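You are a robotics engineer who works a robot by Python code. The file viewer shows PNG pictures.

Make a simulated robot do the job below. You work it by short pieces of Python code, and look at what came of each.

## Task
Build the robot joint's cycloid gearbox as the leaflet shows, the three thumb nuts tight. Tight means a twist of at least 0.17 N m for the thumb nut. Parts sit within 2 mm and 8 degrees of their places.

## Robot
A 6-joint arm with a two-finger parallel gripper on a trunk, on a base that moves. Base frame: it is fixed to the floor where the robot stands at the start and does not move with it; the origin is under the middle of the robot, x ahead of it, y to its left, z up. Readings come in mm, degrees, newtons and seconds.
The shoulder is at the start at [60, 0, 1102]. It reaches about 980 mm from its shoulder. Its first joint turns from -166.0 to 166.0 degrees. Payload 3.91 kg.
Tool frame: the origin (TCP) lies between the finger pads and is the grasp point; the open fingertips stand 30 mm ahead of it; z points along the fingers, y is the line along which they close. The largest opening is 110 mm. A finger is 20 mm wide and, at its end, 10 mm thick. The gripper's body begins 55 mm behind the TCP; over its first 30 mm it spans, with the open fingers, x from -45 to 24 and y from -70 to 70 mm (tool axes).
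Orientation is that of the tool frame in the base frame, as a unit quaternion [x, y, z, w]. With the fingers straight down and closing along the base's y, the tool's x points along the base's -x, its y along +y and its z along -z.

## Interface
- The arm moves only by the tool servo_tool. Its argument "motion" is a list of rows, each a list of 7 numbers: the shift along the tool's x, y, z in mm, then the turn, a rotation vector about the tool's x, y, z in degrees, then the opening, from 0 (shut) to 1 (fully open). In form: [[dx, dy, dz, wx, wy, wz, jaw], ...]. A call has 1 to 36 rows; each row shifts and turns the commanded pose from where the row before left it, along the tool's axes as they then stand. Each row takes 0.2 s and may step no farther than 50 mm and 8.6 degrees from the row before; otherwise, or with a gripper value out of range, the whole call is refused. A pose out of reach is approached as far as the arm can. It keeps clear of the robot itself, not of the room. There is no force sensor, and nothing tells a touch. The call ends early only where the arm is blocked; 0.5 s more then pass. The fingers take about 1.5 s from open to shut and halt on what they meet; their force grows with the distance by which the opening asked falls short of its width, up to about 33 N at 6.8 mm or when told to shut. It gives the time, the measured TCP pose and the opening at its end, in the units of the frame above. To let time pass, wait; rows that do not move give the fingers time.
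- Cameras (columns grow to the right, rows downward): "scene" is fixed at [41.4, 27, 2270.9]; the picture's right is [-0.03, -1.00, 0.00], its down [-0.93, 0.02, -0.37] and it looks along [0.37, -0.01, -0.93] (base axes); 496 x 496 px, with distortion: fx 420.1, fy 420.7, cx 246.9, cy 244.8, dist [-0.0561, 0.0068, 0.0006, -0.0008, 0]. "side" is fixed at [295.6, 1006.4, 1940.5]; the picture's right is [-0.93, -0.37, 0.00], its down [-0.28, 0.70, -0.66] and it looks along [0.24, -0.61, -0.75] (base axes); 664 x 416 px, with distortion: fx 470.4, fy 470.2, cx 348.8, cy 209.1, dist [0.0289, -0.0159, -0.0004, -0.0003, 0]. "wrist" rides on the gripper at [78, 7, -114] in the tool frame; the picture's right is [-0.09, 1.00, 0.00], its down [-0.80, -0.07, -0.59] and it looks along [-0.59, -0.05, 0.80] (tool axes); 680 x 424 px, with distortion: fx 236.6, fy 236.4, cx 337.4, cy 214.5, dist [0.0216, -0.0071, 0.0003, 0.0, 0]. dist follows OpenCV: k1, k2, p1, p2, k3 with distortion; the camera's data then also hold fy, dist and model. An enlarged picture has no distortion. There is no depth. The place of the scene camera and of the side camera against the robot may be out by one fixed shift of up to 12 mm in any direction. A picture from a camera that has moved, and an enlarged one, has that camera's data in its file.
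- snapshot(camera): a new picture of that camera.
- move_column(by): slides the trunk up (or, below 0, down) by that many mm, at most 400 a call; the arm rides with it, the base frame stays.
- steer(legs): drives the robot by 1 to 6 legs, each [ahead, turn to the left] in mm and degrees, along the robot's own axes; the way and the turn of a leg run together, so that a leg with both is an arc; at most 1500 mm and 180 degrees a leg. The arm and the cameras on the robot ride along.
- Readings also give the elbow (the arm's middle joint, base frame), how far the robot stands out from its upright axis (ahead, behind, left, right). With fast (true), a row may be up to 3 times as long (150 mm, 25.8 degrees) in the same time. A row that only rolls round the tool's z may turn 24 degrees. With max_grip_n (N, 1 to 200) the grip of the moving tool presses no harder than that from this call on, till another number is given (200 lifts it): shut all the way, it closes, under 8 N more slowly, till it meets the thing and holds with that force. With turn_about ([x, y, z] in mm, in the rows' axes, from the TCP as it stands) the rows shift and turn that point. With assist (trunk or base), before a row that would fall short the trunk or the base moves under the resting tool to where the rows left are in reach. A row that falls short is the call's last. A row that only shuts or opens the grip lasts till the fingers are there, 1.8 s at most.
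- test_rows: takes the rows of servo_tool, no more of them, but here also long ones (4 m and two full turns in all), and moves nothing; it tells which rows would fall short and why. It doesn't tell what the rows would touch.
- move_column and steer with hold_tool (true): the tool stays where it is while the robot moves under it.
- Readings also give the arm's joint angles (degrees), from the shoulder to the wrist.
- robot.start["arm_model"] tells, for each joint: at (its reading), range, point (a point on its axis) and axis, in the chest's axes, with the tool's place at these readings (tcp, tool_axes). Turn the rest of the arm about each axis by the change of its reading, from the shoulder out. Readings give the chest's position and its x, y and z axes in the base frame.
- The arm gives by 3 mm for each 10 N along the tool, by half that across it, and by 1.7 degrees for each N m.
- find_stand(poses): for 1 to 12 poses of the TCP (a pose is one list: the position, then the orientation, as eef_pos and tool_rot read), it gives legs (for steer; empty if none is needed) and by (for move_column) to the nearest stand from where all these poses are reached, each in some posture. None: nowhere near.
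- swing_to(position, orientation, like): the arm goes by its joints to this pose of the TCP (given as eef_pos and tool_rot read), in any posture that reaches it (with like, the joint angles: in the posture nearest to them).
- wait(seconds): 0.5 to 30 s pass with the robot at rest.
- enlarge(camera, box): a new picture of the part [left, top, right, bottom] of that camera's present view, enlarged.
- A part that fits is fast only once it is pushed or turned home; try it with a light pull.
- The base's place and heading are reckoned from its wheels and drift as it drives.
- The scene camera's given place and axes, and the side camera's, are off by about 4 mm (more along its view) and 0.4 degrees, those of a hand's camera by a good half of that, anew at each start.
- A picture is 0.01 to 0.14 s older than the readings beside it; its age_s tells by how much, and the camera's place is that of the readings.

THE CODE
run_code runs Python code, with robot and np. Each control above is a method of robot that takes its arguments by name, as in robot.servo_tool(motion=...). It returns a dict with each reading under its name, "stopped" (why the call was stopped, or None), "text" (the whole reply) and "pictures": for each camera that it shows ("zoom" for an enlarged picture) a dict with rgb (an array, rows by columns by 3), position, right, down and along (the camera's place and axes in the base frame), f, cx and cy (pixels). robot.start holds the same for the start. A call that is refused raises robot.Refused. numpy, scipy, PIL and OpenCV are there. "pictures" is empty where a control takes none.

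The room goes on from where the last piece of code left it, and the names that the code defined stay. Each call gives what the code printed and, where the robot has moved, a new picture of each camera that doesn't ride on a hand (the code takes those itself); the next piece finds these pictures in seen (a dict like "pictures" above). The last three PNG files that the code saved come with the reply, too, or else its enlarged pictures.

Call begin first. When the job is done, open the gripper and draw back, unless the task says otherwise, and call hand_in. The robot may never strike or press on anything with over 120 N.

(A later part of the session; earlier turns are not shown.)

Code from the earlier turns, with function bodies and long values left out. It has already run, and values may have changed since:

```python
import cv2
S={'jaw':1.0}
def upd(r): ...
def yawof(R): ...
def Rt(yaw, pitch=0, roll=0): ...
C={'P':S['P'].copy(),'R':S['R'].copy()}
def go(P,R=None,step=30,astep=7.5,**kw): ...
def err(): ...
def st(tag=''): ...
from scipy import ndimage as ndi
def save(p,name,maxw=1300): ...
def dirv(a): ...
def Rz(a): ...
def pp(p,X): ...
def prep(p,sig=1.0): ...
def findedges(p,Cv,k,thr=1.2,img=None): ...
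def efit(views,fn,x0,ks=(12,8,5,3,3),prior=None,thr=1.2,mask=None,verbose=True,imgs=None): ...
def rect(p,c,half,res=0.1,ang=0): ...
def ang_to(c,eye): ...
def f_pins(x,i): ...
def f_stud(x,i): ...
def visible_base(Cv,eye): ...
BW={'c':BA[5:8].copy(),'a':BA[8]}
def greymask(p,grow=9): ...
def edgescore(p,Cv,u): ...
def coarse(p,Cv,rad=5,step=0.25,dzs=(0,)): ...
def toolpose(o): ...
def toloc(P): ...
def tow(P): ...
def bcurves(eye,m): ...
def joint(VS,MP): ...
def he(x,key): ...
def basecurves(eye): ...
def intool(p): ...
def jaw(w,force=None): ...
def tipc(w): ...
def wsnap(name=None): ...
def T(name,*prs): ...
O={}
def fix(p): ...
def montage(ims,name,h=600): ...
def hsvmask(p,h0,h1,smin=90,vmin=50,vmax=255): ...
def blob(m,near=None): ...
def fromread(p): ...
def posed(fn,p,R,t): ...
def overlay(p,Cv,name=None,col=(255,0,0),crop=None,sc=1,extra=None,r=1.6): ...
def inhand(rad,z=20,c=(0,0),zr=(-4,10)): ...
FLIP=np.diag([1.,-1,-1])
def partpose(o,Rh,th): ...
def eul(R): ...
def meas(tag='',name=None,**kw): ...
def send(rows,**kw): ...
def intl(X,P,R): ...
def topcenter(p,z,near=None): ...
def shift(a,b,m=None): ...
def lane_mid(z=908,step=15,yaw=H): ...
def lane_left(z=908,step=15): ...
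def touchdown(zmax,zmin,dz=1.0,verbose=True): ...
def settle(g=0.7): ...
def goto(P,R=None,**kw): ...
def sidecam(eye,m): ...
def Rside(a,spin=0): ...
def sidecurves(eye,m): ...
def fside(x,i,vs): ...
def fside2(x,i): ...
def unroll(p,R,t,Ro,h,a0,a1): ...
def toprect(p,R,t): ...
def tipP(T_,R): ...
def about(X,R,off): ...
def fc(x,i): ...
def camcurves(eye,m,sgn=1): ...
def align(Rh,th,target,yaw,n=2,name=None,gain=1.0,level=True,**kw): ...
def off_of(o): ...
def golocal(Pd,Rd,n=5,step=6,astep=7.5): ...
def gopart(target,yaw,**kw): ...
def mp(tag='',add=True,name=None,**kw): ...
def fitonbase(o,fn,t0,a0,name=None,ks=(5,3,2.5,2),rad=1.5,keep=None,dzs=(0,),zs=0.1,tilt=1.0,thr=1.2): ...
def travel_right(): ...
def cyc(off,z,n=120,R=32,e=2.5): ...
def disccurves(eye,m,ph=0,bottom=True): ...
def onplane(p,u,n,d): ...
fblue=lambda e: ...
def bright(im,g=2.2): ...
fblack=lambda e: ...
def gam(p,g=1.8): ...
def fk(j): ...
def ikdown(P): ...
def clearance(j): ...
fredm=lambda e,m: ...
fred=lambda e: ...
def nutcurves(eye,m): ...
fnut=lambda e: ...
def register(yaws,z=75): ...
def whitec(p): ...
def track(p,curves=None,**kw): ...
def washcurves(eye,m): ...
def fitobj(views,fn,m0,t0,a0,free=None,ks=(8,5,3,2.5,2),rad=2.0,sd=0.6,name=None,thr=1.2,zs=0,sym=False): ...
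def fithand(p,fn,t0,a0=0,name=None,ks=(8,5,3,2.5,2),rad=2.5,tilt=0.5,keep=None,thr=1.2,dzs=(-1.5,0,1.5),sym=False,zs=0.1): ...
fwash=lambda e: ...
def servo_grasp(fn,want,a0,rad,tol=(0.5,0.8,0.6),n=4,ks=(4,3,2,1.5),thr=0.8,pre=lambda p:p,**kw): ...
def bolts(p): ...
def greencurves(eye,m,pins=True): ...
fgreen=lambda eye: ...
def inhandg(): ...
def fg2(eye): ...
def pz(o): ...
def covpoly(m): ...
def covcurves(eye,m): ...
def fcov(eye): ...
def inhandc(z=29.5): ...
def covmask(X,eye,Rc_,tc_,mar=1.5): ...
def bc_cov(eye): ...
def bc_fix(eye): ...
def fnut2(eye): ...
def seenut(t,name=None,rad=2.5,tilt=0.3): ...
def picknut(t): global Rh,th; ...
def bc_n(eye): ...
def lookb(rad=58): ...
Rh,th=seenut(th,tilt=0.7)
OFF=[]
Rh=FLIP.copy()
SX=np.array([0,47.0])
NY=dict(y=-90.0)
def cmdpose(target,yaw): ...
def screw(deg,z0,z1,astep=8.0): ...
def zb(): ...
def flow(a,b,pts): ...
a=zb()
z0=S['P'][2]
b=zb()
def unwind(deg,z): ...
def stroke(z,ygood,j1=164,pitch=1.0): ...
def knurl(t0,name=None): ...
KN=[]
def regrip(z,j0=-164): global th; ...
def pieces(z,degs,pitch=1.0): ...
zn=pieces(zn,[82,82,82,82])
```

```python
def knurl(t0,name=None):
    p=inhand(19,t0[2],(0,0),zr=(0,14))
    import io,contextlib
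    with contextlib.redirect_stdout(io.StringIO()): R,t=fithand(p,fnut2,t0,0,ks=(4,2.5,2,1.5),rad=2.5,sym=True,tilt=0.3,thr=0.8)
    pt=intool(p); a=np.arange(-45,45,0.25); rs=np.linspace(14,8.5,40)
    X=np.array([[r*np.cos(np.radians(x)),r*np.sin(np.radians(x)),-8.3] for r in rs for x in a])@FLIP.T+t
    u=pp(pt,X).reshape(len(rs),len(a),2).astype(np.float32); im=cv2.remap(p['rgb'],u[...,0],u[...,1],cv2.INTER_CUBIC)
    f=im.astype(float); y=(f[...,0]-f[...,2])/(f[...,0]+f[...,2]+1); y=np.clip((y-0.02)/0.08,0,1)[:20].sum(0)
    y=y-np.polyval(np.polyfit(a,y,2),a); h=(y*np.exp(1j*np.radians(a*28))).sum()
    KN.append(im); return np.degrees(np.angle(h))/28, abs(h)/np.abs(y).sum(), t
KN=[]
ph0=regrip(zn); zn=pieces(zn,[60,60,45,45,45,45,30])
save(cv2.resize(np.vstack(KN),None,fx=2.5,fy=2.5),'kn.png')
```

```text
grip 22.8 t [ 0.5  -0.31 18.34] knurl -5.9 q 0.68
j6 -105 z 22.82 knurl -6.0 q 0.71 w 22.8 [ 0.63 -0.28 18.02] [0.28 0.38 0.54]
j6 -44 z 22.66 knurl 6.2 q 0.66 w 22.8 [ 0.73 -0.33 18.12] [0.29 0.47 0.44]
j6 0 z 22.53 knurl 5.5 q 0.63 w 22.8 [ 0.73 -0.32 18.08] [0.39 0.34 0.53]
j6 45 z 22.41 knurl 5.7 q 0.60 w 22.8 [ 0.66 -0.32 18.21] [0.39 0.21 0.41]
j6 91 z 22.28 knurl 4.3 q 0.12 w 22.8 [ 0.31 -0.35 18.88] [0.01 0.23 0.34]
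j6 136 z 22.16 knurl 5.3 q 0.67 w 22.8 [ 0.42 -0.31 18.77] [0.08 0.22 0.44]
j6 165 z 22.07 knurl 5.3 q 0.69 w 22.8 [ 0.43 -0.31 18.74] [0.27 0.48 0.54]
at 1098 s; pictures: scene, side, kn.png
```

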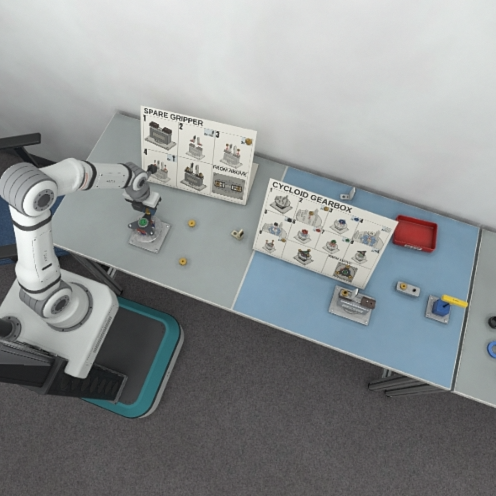

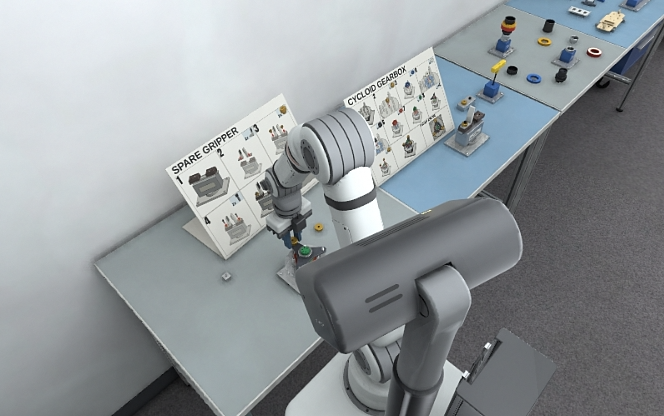

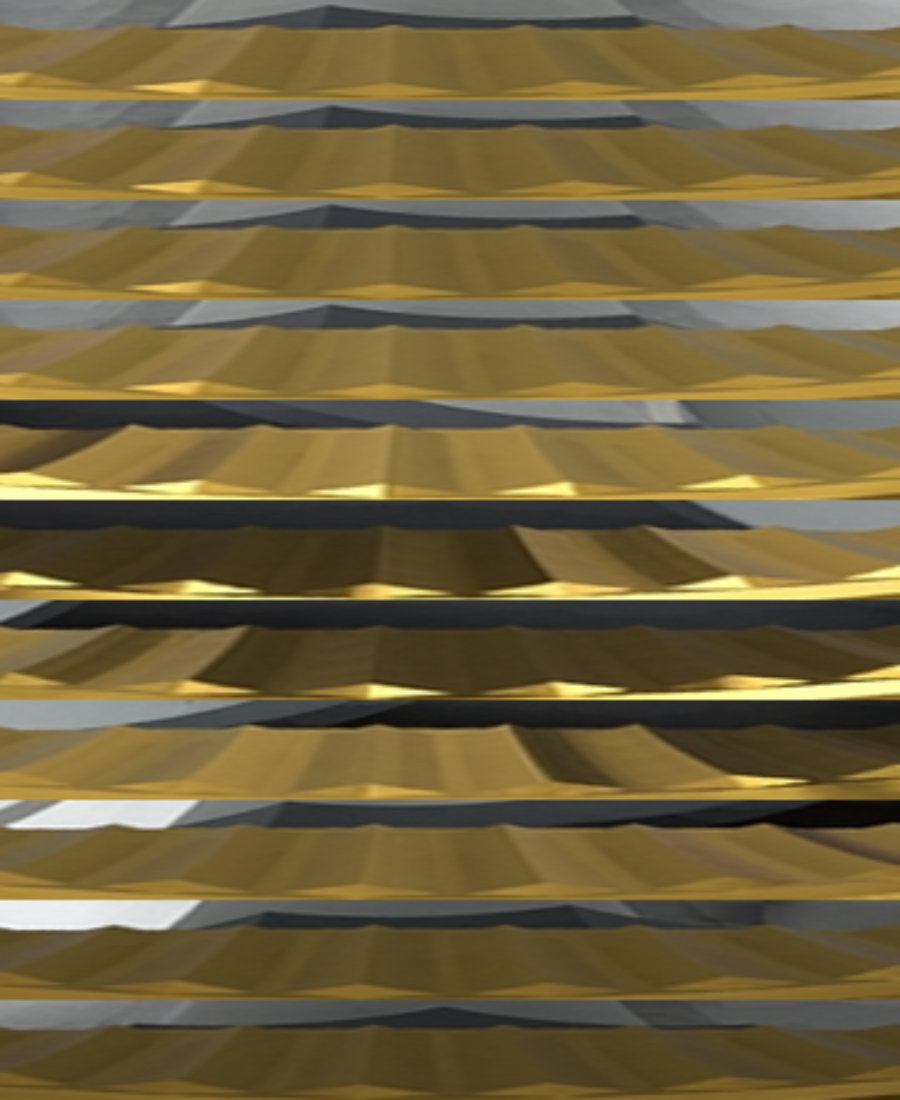

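```python
PER=360/28
def tighten(z,ph,d=19,maxslip=1):
    n=0
    while S['j'][6]+d<166:
        screw(d,z-0.2,z-0.2-d/360,astep=5); p2,q,t2=knurl(th); s=(p2-ph+PER/2)%PER-PER/2
        print('j6 %.0f z %.2f knurl %.1f (%.1f) q %.2f w %.1f'%(S['j'][6],z,p2,s,q,S['w']),np.round(t2,2),np.round(err()[1],2))
        if q>0.35:
            ph=p2
            if abs(s)>2.2:
                n+=1
                if n>=maxslip: return z,True
                continue
        z-=d/360
    return z,False
KN=[]
ph0=regrip(zn); zn,done=tighten(zn,ph0,maxslip=2); print(zn,done)
save(cv2.resize(np.vstack(KN[-10:]),None,fx=2.5,fy=2.5),'kn.png')
```

```text
grip 23.0 t [ 0.31 -0.3  18.05] knurl -1.7 q 0.67
j6 -145 z 22.07 knurl -1.8 (-0.1) q 0.67 w 23.0 [ 0.39 -0.32 17.87] [-0.03  0.24  0.8 ]
j6 -126 z 22.02 knurl -1.7 (0.1) q 0.68 w 23.0 [ 0.48 -0.3  17.74] [-0.01  0.13  0.52]
j6 -107 z 21.97 knurl -1.3 (0.4) q 0.67 w 23.2 [ 0.56 -0.31 17.6 ] [0.06 0.09 0.62]
j6 -88 z 21.92 knurl 2.8 (4.1) q 0.64 w 23.3 [ 1.23 -0.35 19.5 ] [ 0.2  -0.18  0.65]
j6 -69 z 21.92 knurl 5.7 (2.9) q 0.64 w 23.2 [ 0.74 -0.36 20.32] [ 0.01 -0.08  0.87]
21.916388888888886 True
at 1117 s; pictures: scene, side, kn.png
```

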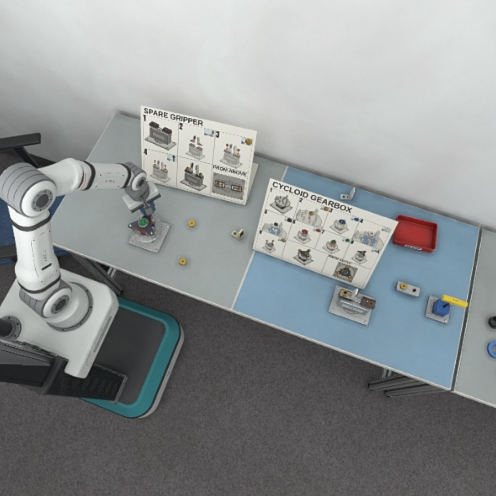

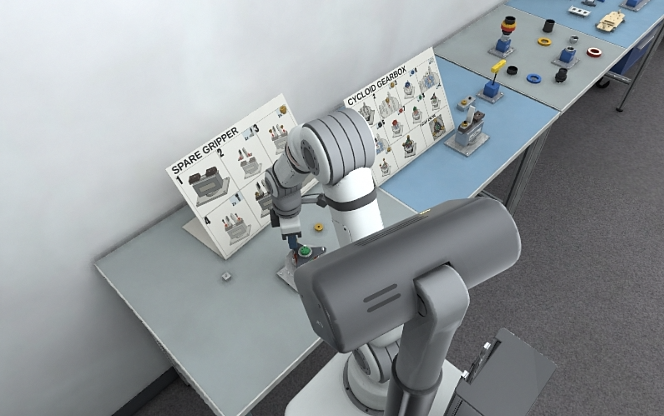

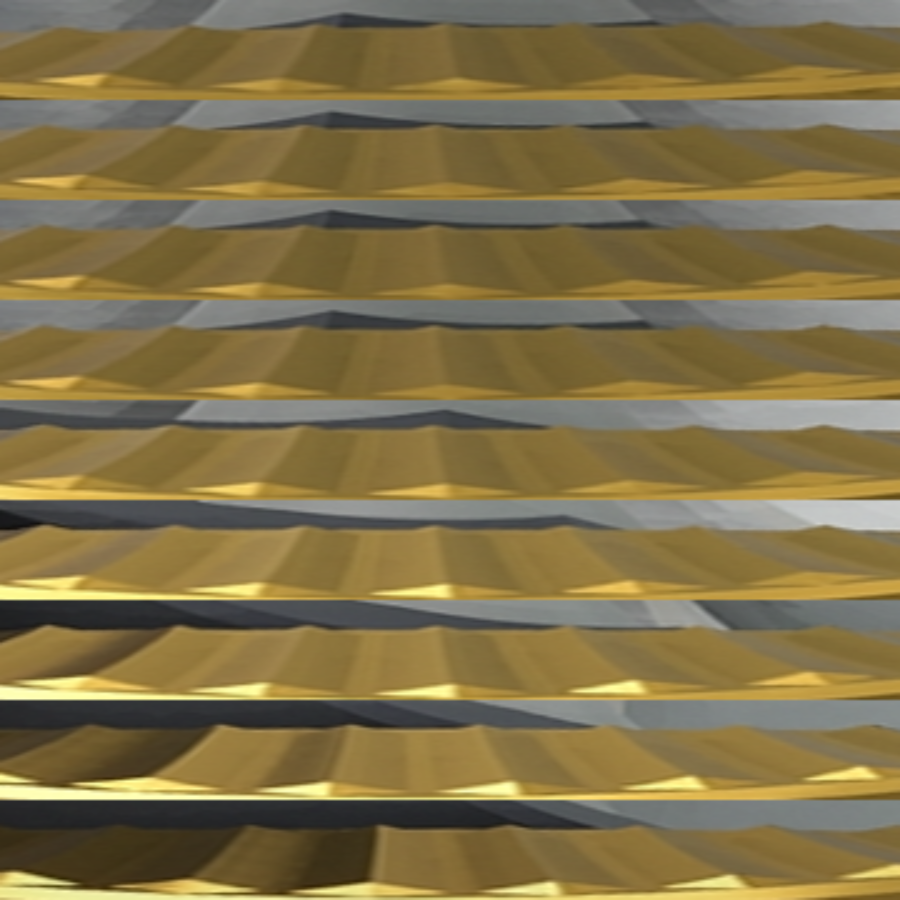

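```python
def toolyaw():
    o=track(lookb(),curves=bc_n); Pq,Rq=toolpose(o); return eul(Rq@FLIP)[2],o
def finaltight(z,n=6,d=4):
    ph=regrip(z,S['j'][6]-3); y0,o=toolyaw(); print('start yaw %.2f cmd %.2f'%(y0,NY['y']),o['q'],'nut top',np.round(partpose(o,Rh,th)[1],2)); tot=0; yp=y0
    for i in range(n):
        screw(d,z-0.6,z-0.6,astep=2); p2,q,t2=knurl(th); s=(p2-ph+2)%PER-2; ph=p2; y,o=toolyaw(); dy=(yp-y+180)%360-180; yp=y; tot+=dy-s
        print('hand %.2f slip %.2f nut total %.2f q %.2f lag %.2f w %.1f'%(dy,s,tot,q,(y-NY['y']+180)%360-180,S['w']),np.round(t2,2))
    jaw(30.5); y2,o=toolyaw(); print('relax',round((y-y2+180)%360-180,2),'-> N m',round(((y-y2+180)%360-180)/1.7,2)); return o
o=finaltight(zn)
```

```text
grip 23.0 t [ 0.22 -0.29 18.39] knurl 3.7 q 0.67
start yaw -33.19 cmd -33.30 (121, 0.15) nut top [ 0.24 46.83 22.56]
hand 3.55 slip 2.19 nut total 1.36 q 0.67 lag 0.55 w 23.1 [ 0.58 -0.33 18.47]
hand 3.73 slip 2.52 nut total 2.57 q 0.65 lag 0.82 w 23.3 [ 0.76 -0.36 18.58]
hand 4.31 slip 3.91 nut total 2.97 q 0.64 lag 0.51 w 23.2 [ 0.56 -0.34 18.93]
hand 4.02 slip 3.82 nut total 3.16 q 0.65 lag 0.49 w 23.2 [ 0.28 -0.35 19.07]
hand 4.04 slip 3.96 nut total 3.25 q 0.64 lag 0.45 w 23.1 [ 0.2  -0.34 19.52]
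hand 4.14 slip 3.92 nut total 3.46 q 0.67 lag 0.31 w 23.0 [-0.17 -0.36 19.78]
relax -0.01 -> N m -0.01
at 1134 s; pictures: scene, side, 2831_zoom.png, 2832_zoom.png, 2833_zoom.png
```

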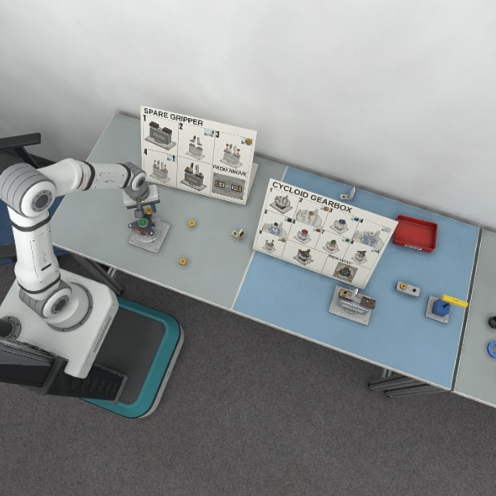

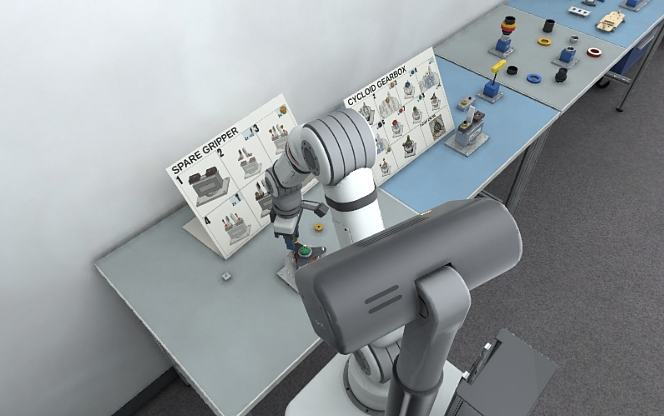

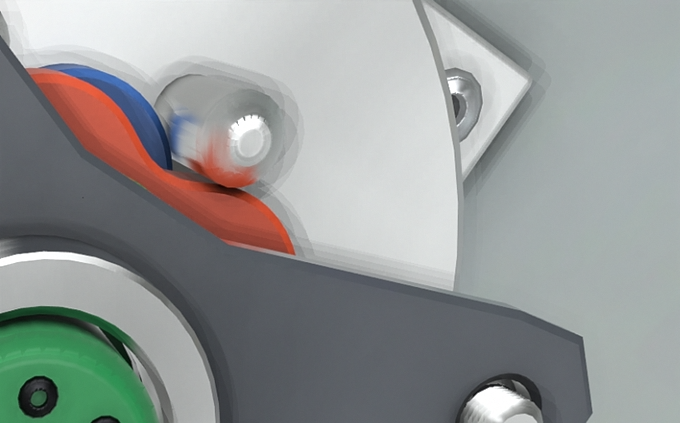

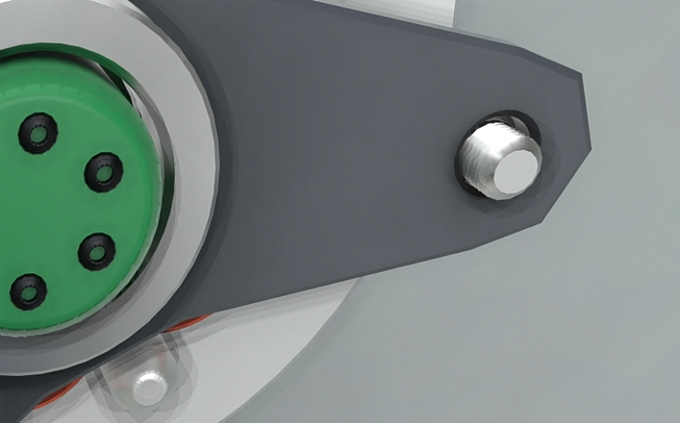

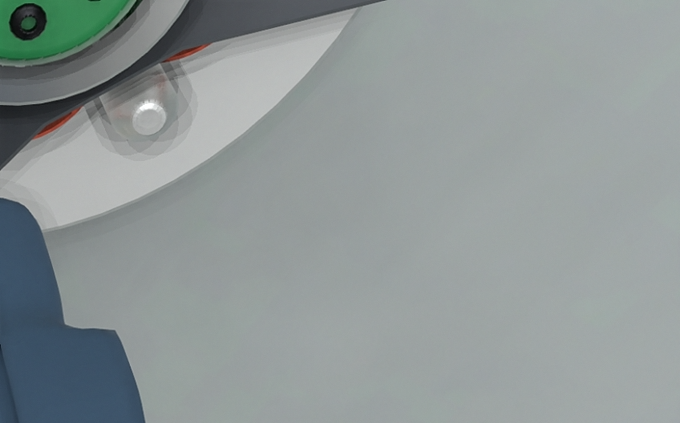

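```python
ph=regrip(zn,S['j'][6]-60); y,o=toolyaw(); P0=toolpose(o)[0]; C0=C['P'].copy(); print(P0,th)
for dz in [4,7,9]:
    go(C0+[0,0,dz],step=2); p2,q,t2=knurl(th); y,o=toolyaw(); print(dz,'hand rose',np.round(toolpose(o)[0]-P0,2),'in hand',np.round(t2,2),'reading err',np.round(err()[0],1),S['w'])
    if toolpose(o)[0][2]-P0[2]>2.5: break
go(C0,step=2); p2,q,t2=knurl(th); y,o=toolyaw(); print('back',np.round(toolpose(o)[0]-P0,2),np.round(t2,2)); save(KN[-1],'kn.png')
```

```text
grip 23.0 t [ 0.01 -0.28 18.66] knurl 2.8 q 0.67
[ 0.08 46.72 40.99] [ 0.01 -0.28 18.66]
4 hand rose [0.02 0.01 0.02] in hand [-0.01 -0.29 18.67] reading err [-2.7 -0.6 -0.4] 23.0
7 hand rose [0.03 0.05 0.05] in hand [-0.03 -0.28 18.73] reading err [-2.7 -0.6 -3.4] 23.0
9 hand rose [0.11 0.12 1.23] in hand [-0.12 -0.26 19.86] reading err [-2.7 -1.4 -3.7] 23.1
back [0.08 0.04 1.28] [-0.04 -0.26 19.81]
at 1149 s; pictures: scene, side, kn.png
```

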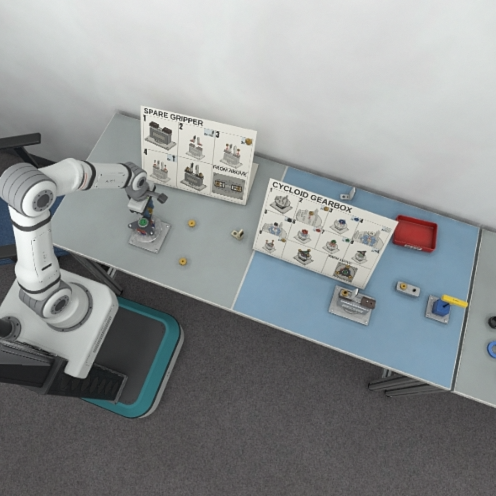

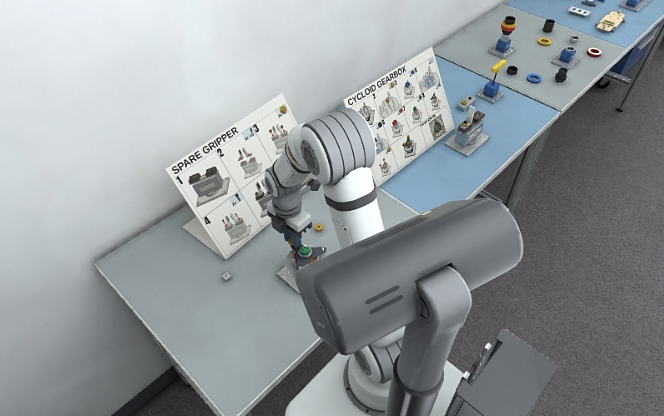

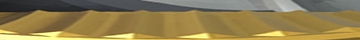

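```python
def rscrew(deg,dz=0,astep=8.0):
    n=int(np.ceil(abs(deg)/astep)); w=deg/n; c=np.array([th[0],th[1],0]); s=c-Rz(w)@c
    NY['y']-=deg; return send([[float(s[0]),float(s[1]),dz/n,0,0,w,float(S['jaw'])]]*n)
def rgrip(back=0):
    global th
    th=np.array([0.0,-0.3,18.0]); jaw(30.5)
    if back>0.5:
        n=int(np.ceil(back/20)); send([[0,0,0,0,0,-back/n,float(S['jaw'])]]*n); NY['y']+=back
    for i in range(4):
        ph,q,t2=knurl(th); d=t2-th
        if np.all(abs(d)<(0.6,0.6,1.0)) or i==3: break
        go(C['P']+C['R']@(d*[0.7,0.7,0.7]),step=3)
    w=jaw(0); ph,q,t2=knurl(th); th=t2; print('grip',w,'t',t2,'knurl %.1f q %.2f'%(ph,q),'j6',S['j'][6]); return ph
def twist(d=10,n=2,back=0):
    ph=rgrip(back); yp,o=toolyaw(); print(' nut top',np.round(partpose(o,Rh,th)[1],2),o['q'])
    for i in range(n):
        rscrew(d,0,astep=5); p2,q,t2=knurl(th); s=(p2-ph+1.5)%PER-1.5; ph=p2; y,o=toolyaw(); dy=(yp-y+180)%360-180; yp=y
        print(' hand %.2f slip %.2f nut %.2f q %.2f'%(dy,s,dy-s,q),np.round(t2,2))
twist(10,2,20); twist(10,1,20)
jaw(32); go(C['P']+[0,0,40],step=10); settle(0.9); st()
o=track(lookb(),curves=bc_n); overlay(o,o['Cv'],'tr.png')
```

```text
grip 23.3 t [ 0.35 -0.28 17.55] knurl -3.8 q 0.67 j6 -127.6
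 nut top [ 0.13 47.03 22.49] (87, 0.18)
 hand 9.87 slip 9.29 nut 0.59 q 0.67 [ 0.13 -0.28 17.69]
 hand 10.27 slip 10.18 nut 0.09 q 0.65 [-0.15 -0.28 17.8 ]
grip 23.2 t [-0.29 -0.28 18.43] knurl -4.4 q 0.67 j6 -127.5
 nut top [ 0.13 46.84 22.53] (85, 0.26)
 hand 9.53 slip 8.97 nut 0.56 q 0.67 [-0.19 -0.26 18.22]
 C [687.84, 379.46, 1020.54] uv [499.0, 607.0, 1021.0] yaw 80.88 err [-0.0, 0.0, 0.5] [0.03, 0.04, 0.04] w 32.8 j [15.8, 15.6, 0.0, 122.8, -0.4, 41.6, -117.5]
at 1167 s; pictures: scene, side, tr.png
```

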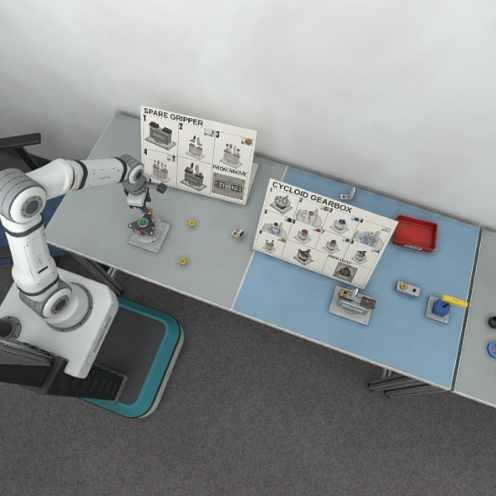

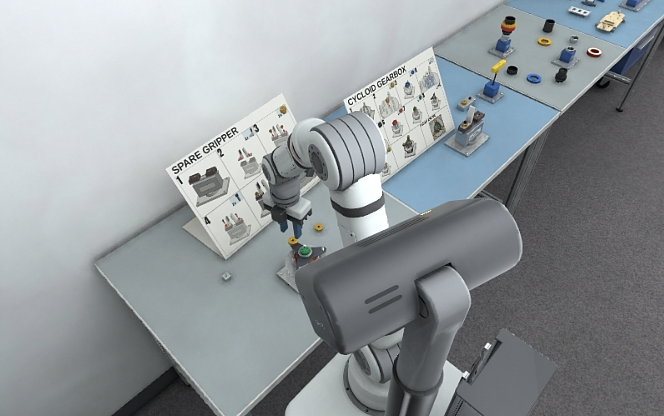

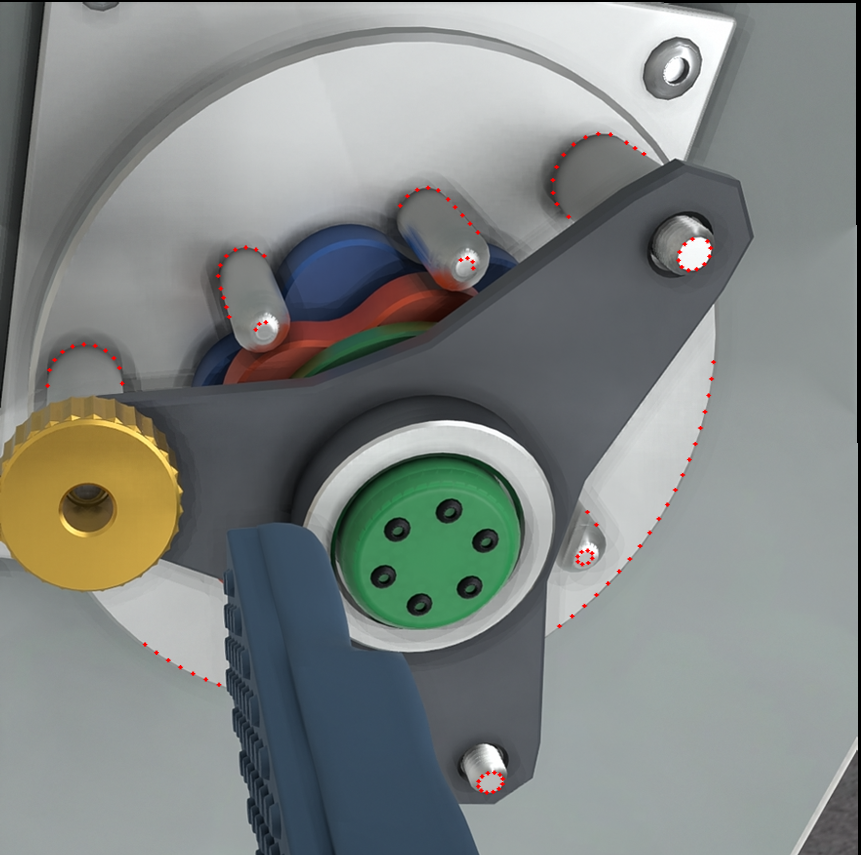

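```python
def fetchnut(X,yaw):
    global Rh,th
    go(np.r_[C['P'][:2],1025],step=15); jaw(50)
    go(np.r_[X[:2],1020],Rt(yaw),step=30); goto(np.r_[X[:2],915],Rt(yaw),step=20); st()
    p=inhand(24,50,(0,0),zr=(0,14)); Rh,th=fithand(p,fnut,[0,0,49.5],0,name='n0.png',ks=(4,2.5,2,1.5),rad=7,sym=True,tilt=0.3,thr=0.8)
    return np.median(abs(efit.s.fun))
qq=fetchnut(np.array(O['nutB']),-35)
if qq<0.3: picknut(th)
```

```text
C [678.9, 242.95, 915.12] uv [541.0, 476.0, 915.0] yaw -34.97 err [-0.2, -0.5, 0.2] [-0.11, -0.11, 0.05] w 50.3 j [28.9, 35.8, 0.0, 109.8, 0.3, 34.3, -15.4] 
  efit n 136 of 134 med|r| 0.11 inl(<1px) 0.96
  in hand t [-0.82 -3.02 51.12] rot [0.02 0.1  0.  ]
  efit n 110 of 112 med|r| 0.18 inl(<1px) 0.96
  in hand t [ 0.06 -0.52 18.45] rot [ 0.08 -0.17 -0.  ]
  efit n 112 of 112 med|r| 0.19 inl(<1px) 0.98
  in hand t [ 0.24 -0.57 18.11] rot [ 0.11 -0.2  -0.  ]
grip 23.5
  efit n 110 of 112 med|r| 0.19 inl(<1px) 0.94
  in hand t [ 0.59 -0.3  17.48] rot [ 0.04 -0.17 -0.  ]
  efit n 113 of 112 med|r| 0.19 inl(<1px) 0.95
  in hand t [ 0.71 -0.28 17.3 ] rot [ 0.05 -0.43 -0.  ]
 C [677.92, 240.1, 895.65] uv [541.0, 473.0, 895.0] yaw -34.97 err [-0.4, -0.5, -1.0] [-0.11, -0.11, 0.05] w 23.5 j [29.2, 38.3, 0.0, 109.6, 0.3, 32.0, -15.6]
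at 1184 s; pictures: scene, side, n0.png, n1.png
```

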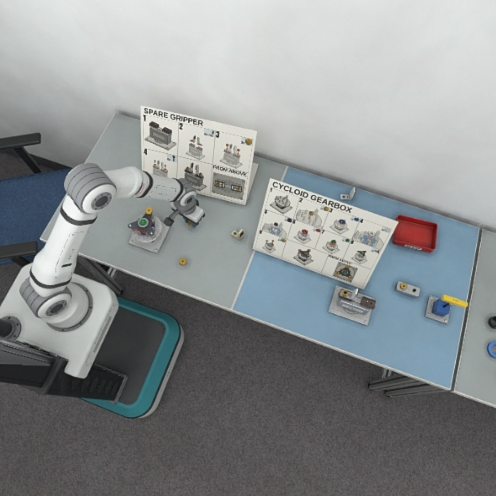

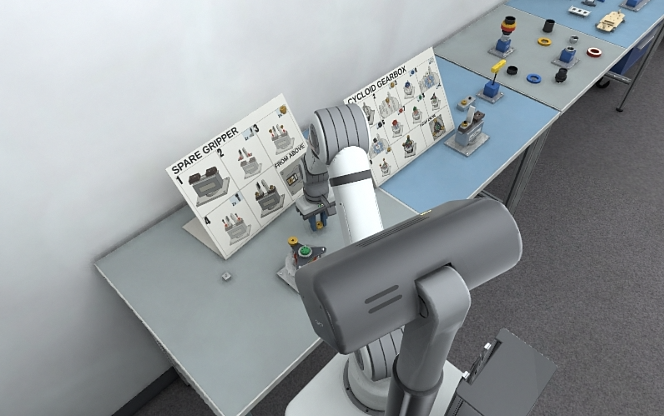

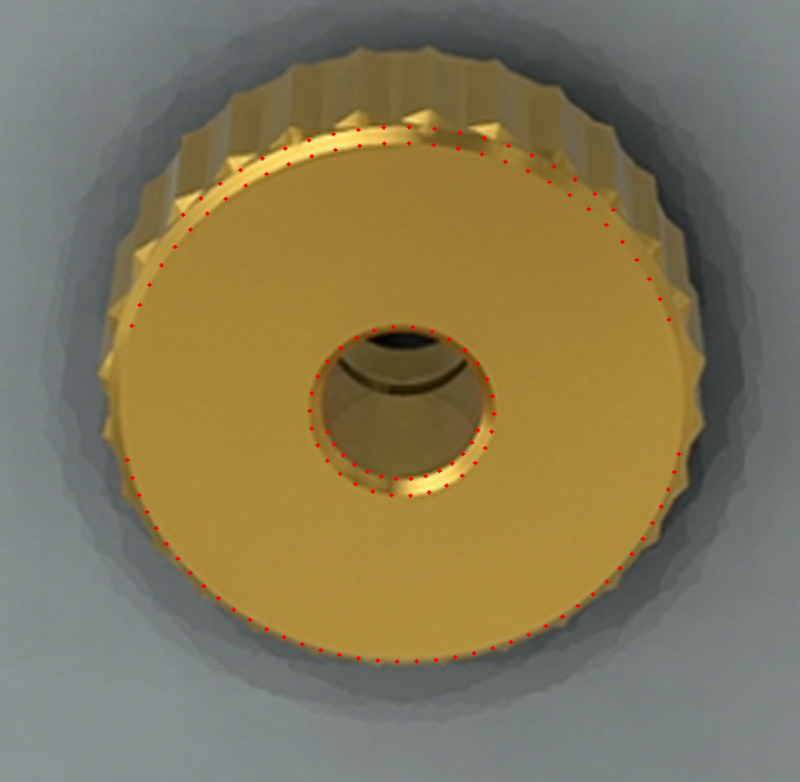

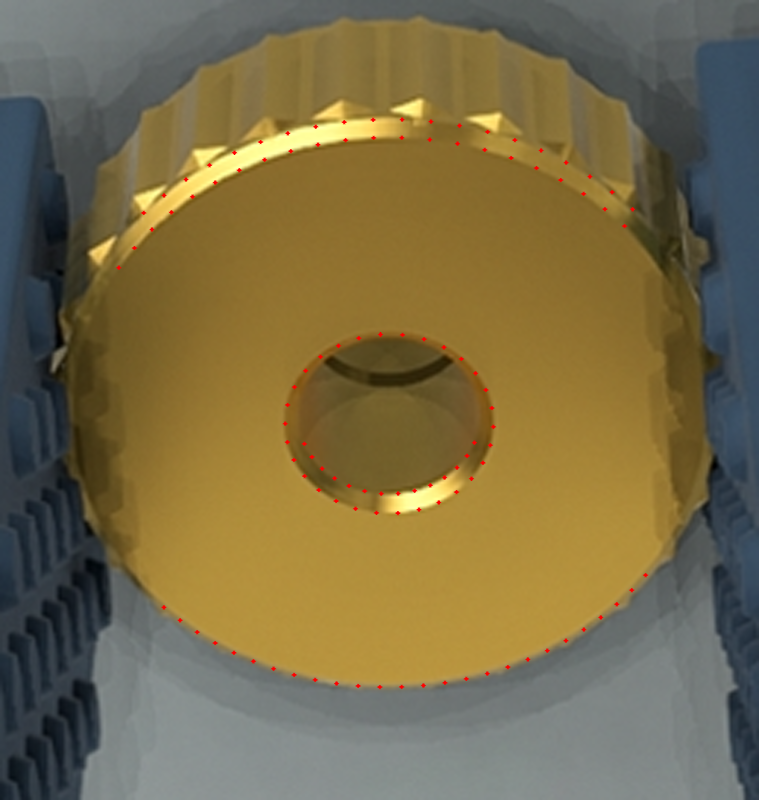

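```python
def placenut(ang,tyaw):
    global Rh,th,OFF,SX
    SX=47*dirv(ang)[:2]
    go(np.r_[C['P'][:2],1014],step=12); go(tow([*SX,72]),Rt(BW['a']+tyaw),step=12); settle(0.9); st()
    R2,th=seenut(th,tilt=0.7); Rh=FLIP.copy(); NY['y']=tyaw-180.0
    OFF=[]; o=mp('above',curves=bc_n)
    for z in [42,35,31]:
        gopart([*SX,z],NY['y']); o=mp(str(z),curves=bc_n)
    OFF=OFF[1:]
    print(robot.test_rows(motion=[[0,0,10,0,0,0,0]]+[[0,0,0,0,0,(164-S['j'][6])/16,0]]*16+[[0,0,0,0,0,-328/16,0]]*16)['text'][:400])
    for z in [29,27.5,26,24.5,23]:
        gopart([*SX,z],NY['y'],step=3); o=mp(str(z),add=False,curves=bc_n)
        if pz(o)[2]-z>1.6: print('lag'); break
    overlay(o,o['Cv'],'tr.png'); st(); return o
o=placenut(210,210)
```

```text
C [635.2, 443.12, 1012.97] uv [426.0, 647.0, 1013.0] yaw 97.88 err [-0.1, -0.0, 0.1] [0.04, 0.03, -0.02] w 23.5 j [12.4, 7.7, 0.0, 136.2, 0.2, 36.5, -131.7] 
  efit n 114 of 112 med|r| 0.26 inl(<1px) 0.94
  in hand t [ 0.56 -0.3  17.52] rot [-0.26  0.2  -0.  ]
above part [-40.54 -23.81  54.63] eul [-0.24  0.42 29.98] dev [-0.6   0.02 -0.99 -0.06  0.01  0.14] w 23.5 (110, 0.15)
42 part [-41.11 -23.62  41.36] eul [ 0.15 -0.14 29.99] dev [-0.42 -0.18 -0.64  0.2  -0.05 -0.01] w 23.5 (108, 0.15)
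35 part [-40.71 -23.04  33.88] eul [ 0.21 -0.14 29.98] dev [-0.01  0.38 -1.12  0.25 -0.02 -0.02] w 23.5 (110, 0.17)
31 part [-40.76 -22.96  30.52] eul [ 0.16 -0.13 29.98] dev [-0.07  0.48 -0.48  0.2  -0.04 -0.02] w 23.5 (108, 0.16)
every row is in reach
29 part [-40.4  -23.91  29.2 ] eul [ 0.2  -0.14 29.98] dev [ 0.3  -0.48  0.2   0.24 -0.02 -0.02] w 23.5 (109, 0.17)
27.5 part [-40.79 -23.21  27.58] eul [ 0.18 -0.18 29.99] dev [-0.11  0.21  0.07  0.24 -0.07 -0.01] w 23.5 (109, 0.15)
26 part [-40.69 -23.56  26.5 ] eul [ 0.13 -0.12 30.  ] dev [ 0.   -0.11  0.5   0.17 -0.04 -0.  ] w 23.5 (107, 0.15)
24.5 part [-40.69 -23.57  26.5 ] eul [ 0.16 -0.13 30.  ] dev [ 0.   -0.13  2.    0.21 -0.03 -0.  ] w 23.5 (108, 0.19)
lag
 C [635.15, 443.06, 983.93] uv [427.0, 648.0, 985.0] yaw 97.92 err [1.2, 1.6, 1.2] [-0.29, -0.23, 0.1] w 23.5 j [12.3, 11.3, 0.0, 137.9, -0.1, 30.6, -131.3]
at 1199 s; pictures: scene, side, tr.png
```

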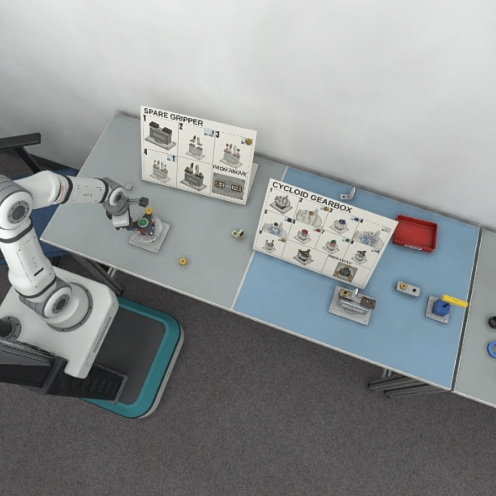

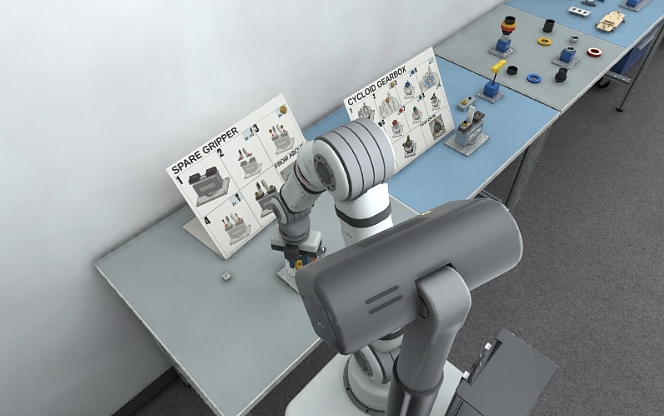

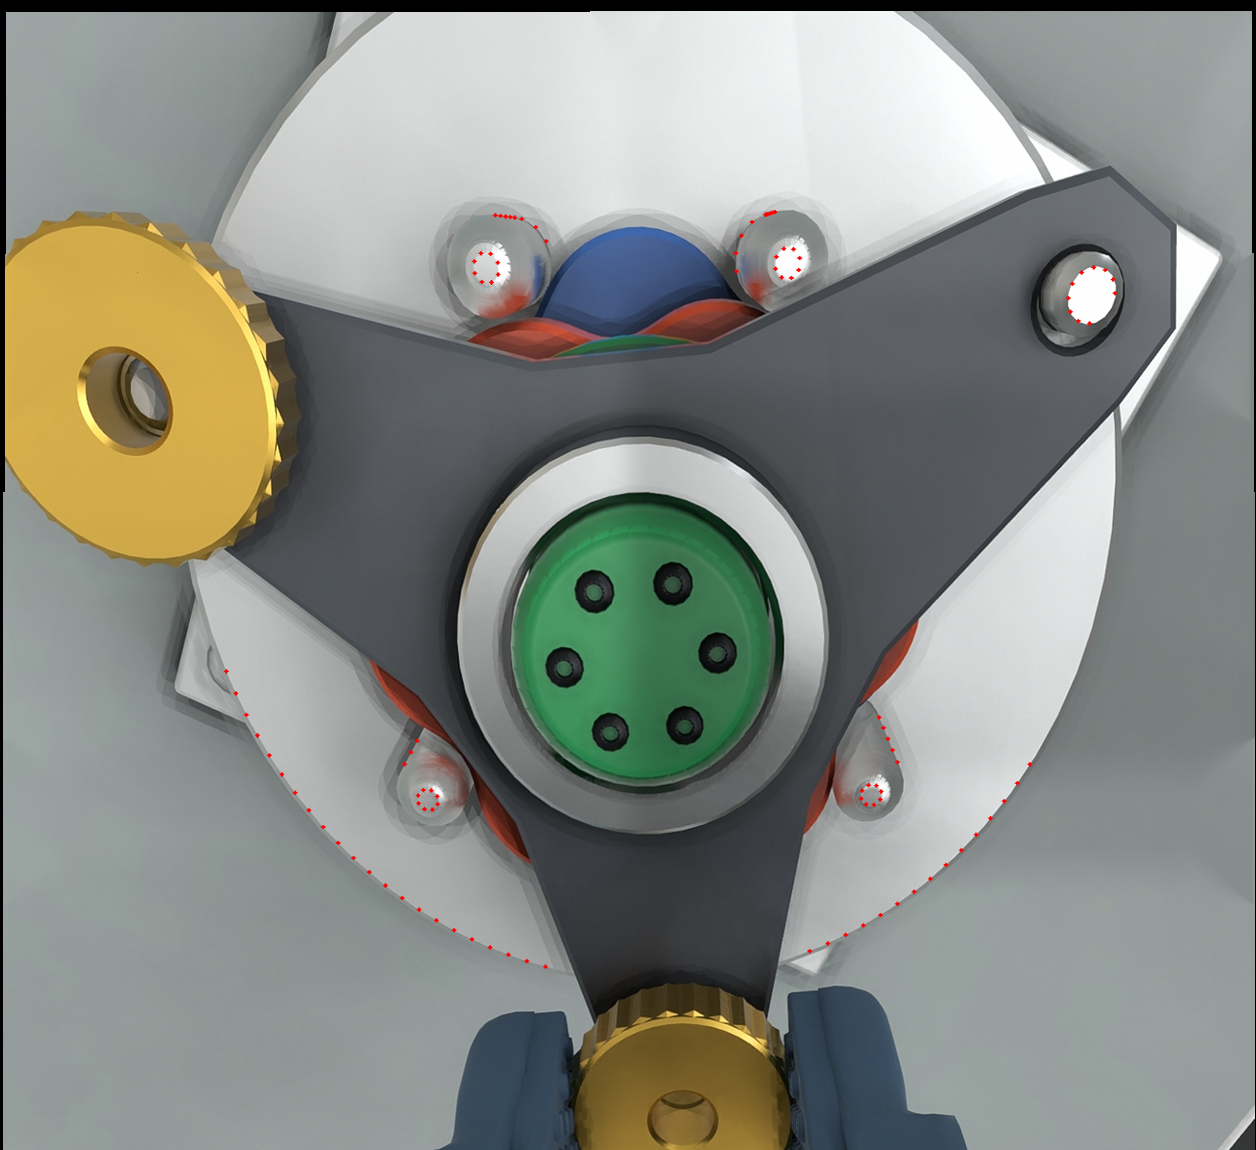

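```python
def pulltest():
    a=zb(); z0=S['P'][2]; C0=C['P'].copy()
    go(C0+[0,0,5],step=2); b=zb(); print('pull: reading rose',round(S['P'][2]-z0,2))
    go(C0+[0,0,2],step=2)
    montage([a,b,np.clip(128+2*(a.astype(int)-b),0,255).astype(np.uint8)],'pull.png',600)
TOT=164-S['j'][6]; rscrew(TOT,-TOT/360); st(); pulltest()
```

```text
C [634.9, 442.42, 984.75] uv [428.0, 646.0, 984.0] yaw 162.62 err [1.3, -0.0, -0.9] [-0.02, -0.23, 0.24] w 23.5 j [12.5, 11.4, 0.0, 137.8, 0.2, 30.7, 163.2] 
pull: reading rose 0.0
at 1210 s; pictures: scene, side, pull.png
```

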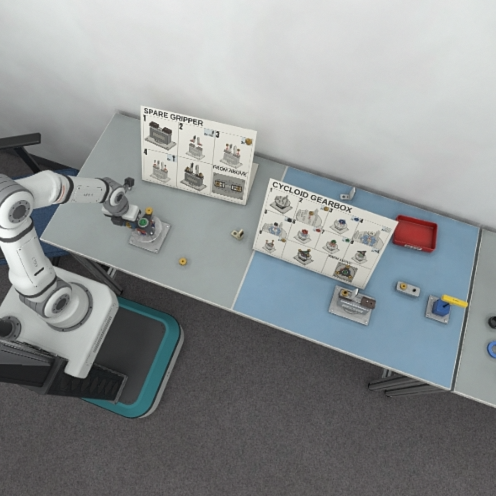

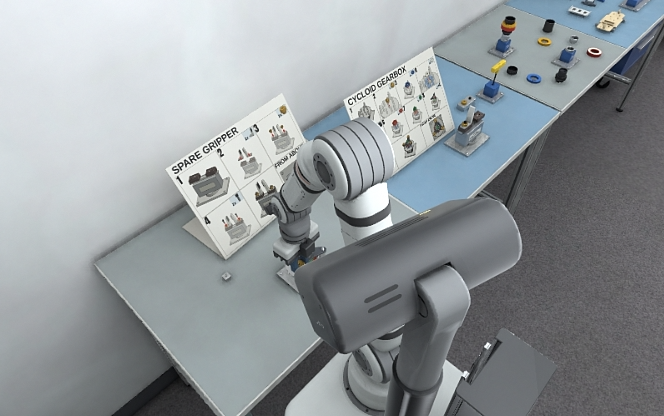

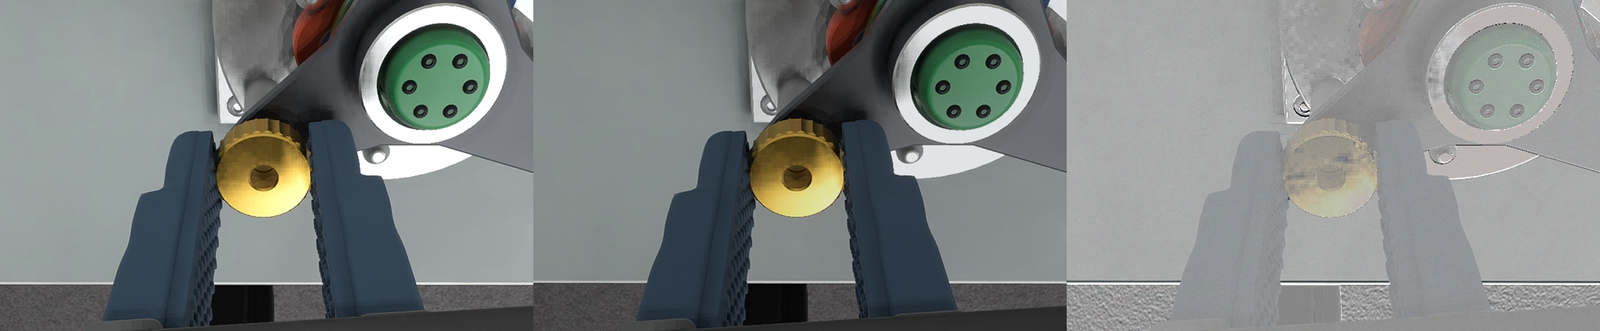

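```python
go(C['P']+[0,0,-1.6],step=2)
def fullstroke():
    global TOT
    ph=rgrip(S['j'][6]+164); d=164-S['j'][6]; rscrew(d,d/360); p2,q,t2=knurl(th); TOT+=d
    print(' total %.0f slip %.1f q %.2f'%(TOT,(p2-ph+PER/2)%PER-PER/2,q),np.round(t2,2),'reading z',S['P'][2],'tilt',np.round(eul(Rt(0).T@Rz(-yawof(S['R']))@S['R'])[:2],2))
for i in range(3): fullstroke()
R2,t2=seenut(th,'n1.png')
```

```text
grip 23.2 t [ 0.03 -0.3  16.93] knurl -3.6 q 0.15 j6 -163.3
 total 623 slip 1.8 q 0.11 [-0.2  -0.3  17.42] reading z 982.0 tilt [-0.24 -0.08]
grip 23.3 t [ 0.17 -0.29 18.04] knurl 5.2 q 0.21 j6 -164.6
 total 951 slip -0.3 q 0.07 [-0.06 -0.32 18.56] reading z 981.9 tilt [0. 0.]
grip 23.1 t [-0.19 -0.28 17.52] knurl -2.6 q 0.11 j6 -164.0
 total 1279 slip 0.9 q 0.06 [-0.32 -0.31 17.92] reading z 981.3 tilt [-0.11  0.02]
  efit n 113 of 112 med|r| 0.15 inl(<1px) 0.97
  in hand t [-0.32 -0.31 17.93] rot [-0.06 -0.56  0.  ]
at 1263 s; pictures: scene, side, n1.png
```

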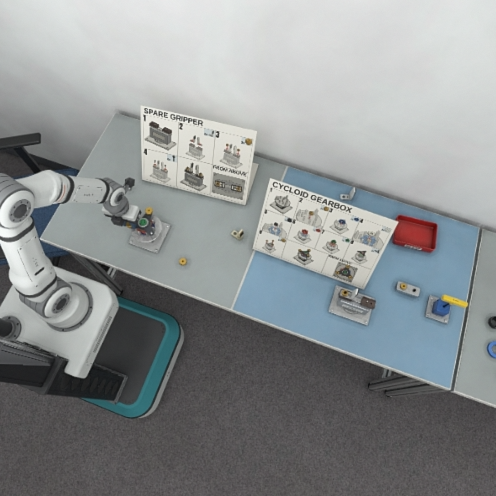

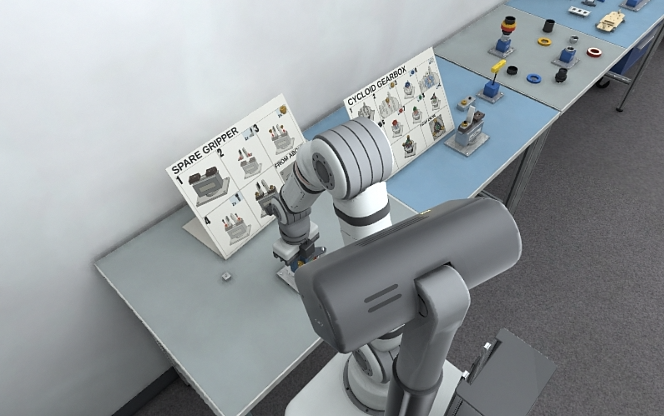

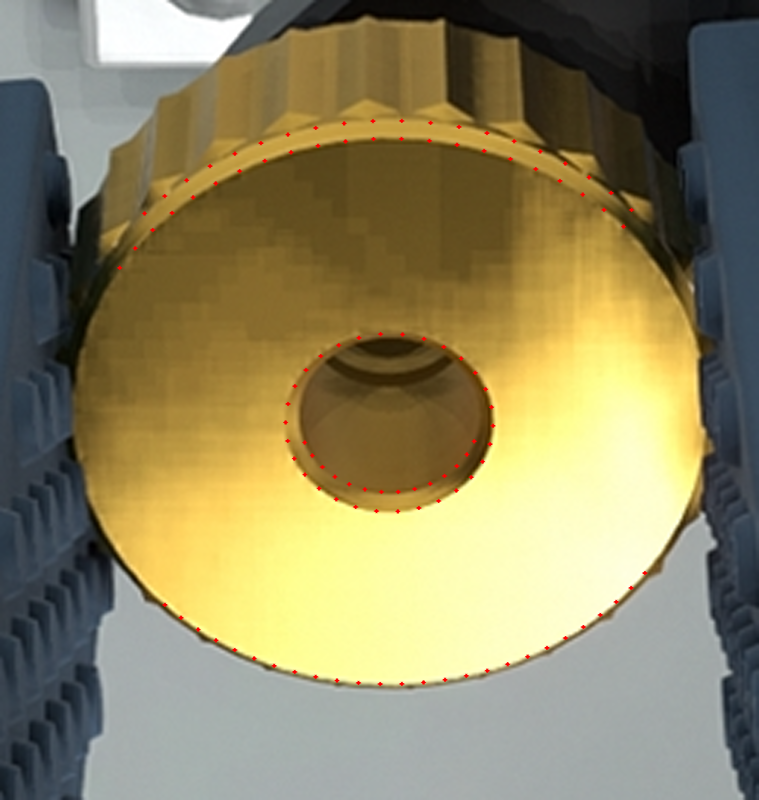

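```python
def kphase(im):
    a=np.arange(-45,45,0.25); f=im.astype(float); d=f[...,0]-f[...,2]
    y=np.minimum(np.clip((d/(f[...,0]+f[...,2]+1)-0.04)/0.1,0,1),np.clip((d-8)/10,0,1))[4:17].sum(0)
    y=np.clip(y-ndi.median_filter(y,51),-2.5,2.5); h=(y*np.exp(1j*np.radians(a*28))).sum()
    return np.degrees(np.angle(h))/28, abs(h)/np.abs(y).sum()
print([np.round(kphase(k),2).tolist() for k in KN[-14:]])
_knurl=knurl
def knurl(t0):
    ph,q,t=_knurl(t0); return (*kphase(KN[-1]),t)
def runhome(first=120,d=19):
    global TOT
    ph=rgrip(S['j'][6]+164); n=0; step=first
    while S['j'][6]+step<166:
        rscrew(step,step/360 if n==0 else 0,astep=6); p2,q,t2=knurl(th); s=(p2-ph+PER/2)%PER-PER/2; TOT+=step; step=d
        print('j6 %.0f total %.0f knurl %.1f (%.1f) q %.2f w %.1f'%(S['j'][6],TOT,p2,s,q,S['w']),np.round(t2,2),np.round(err()[1],2))
        if q>0.35:
            ph=p2
            if abs(s)>2.2:
                n+=1
                if n>=2: return True
    return False
KN=[]; done=runhome(150); print(done)
save(cv2.resize(np.vstack(KN[-10:]),None,fx=2.5,fy=2.5),'kn.png')
```

```text
[[2.76, 0.75], [-4.01, 0.79], [-4.09, 0.81], [4.82, 0.83], [-1.84, 0.77], [-1.94, 0.76], [-1.5, 0.73], [4.38, 0.77], [4.44, 0.74], [5.23, 0.73], [-0.83, 0.76], [-0.88, 0.76], [-1.35, 0.78], [-0.63, 0.79]]
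grip 22.9 t [ 0.15 -0.29 19.06] knurl 5.5 q 0.80 j6 -163.2
j6 -14 total 1429 knurl 5.5 (-0.1) q 0.84 w 22.9 [ 0.02 -0.3  19.28] [-0.15 -0.33  0.52]
j6 5 total 1448 knurl 5.6 (0.1) q 0.85 w 22.9 [-0.02 -0.31 19.36] [-0.28 -0.29  0.69]
j6 24 total 1467 knurl 5.6 (-0.0) q 0.85 w 22.9 [ 0.1  -0.31 19.18] [-0.33 -0.11  0.49]
j6 43 total 1486 knurl 5.8 (0.3) q 0.86 w 22.9 [-0.05 -0.33 19.55] [-0.15 -0.06  0.62]
j6 62 total 1505 knurl -5.7 (1.3) q 0.86 w 22.9 [-0.2  -0.36 19.65] [-0.11  0.11  0.62]
j6 81 total 1524 knurl -4.3 (1.5) q 0.78 w 22.9 [-0.3  -0.32 19.97] [-0.29 -0.18  0.8 ]
j6 100 total 1543 knurl -3.7 (0.6) q 0.80 w 23.3 [-0.25 -0.35 19.6 ] [-0.28 -0.16  0.64]
j6 119 total 1562 knurl -1.8 (1.8) q 0.78 w 23.3 [-0.39 -0.33 19.72] [-0.1   0.14  1.1 ]
j6 138 total 1581 knurl -2.4 (-0.5) q 0.75 w 23.5 [-0.72 -0.34 20.28] [-0.02 -0.21  0.58]
j6 156 total 1600 knurl 2.3 (4.6) q 0.71 w 23.2 [-0.16 -0.34 20.66] [-0.01 -0.11  0.88]
False
at 1291 s; pictures: scene, side, kn.png
```

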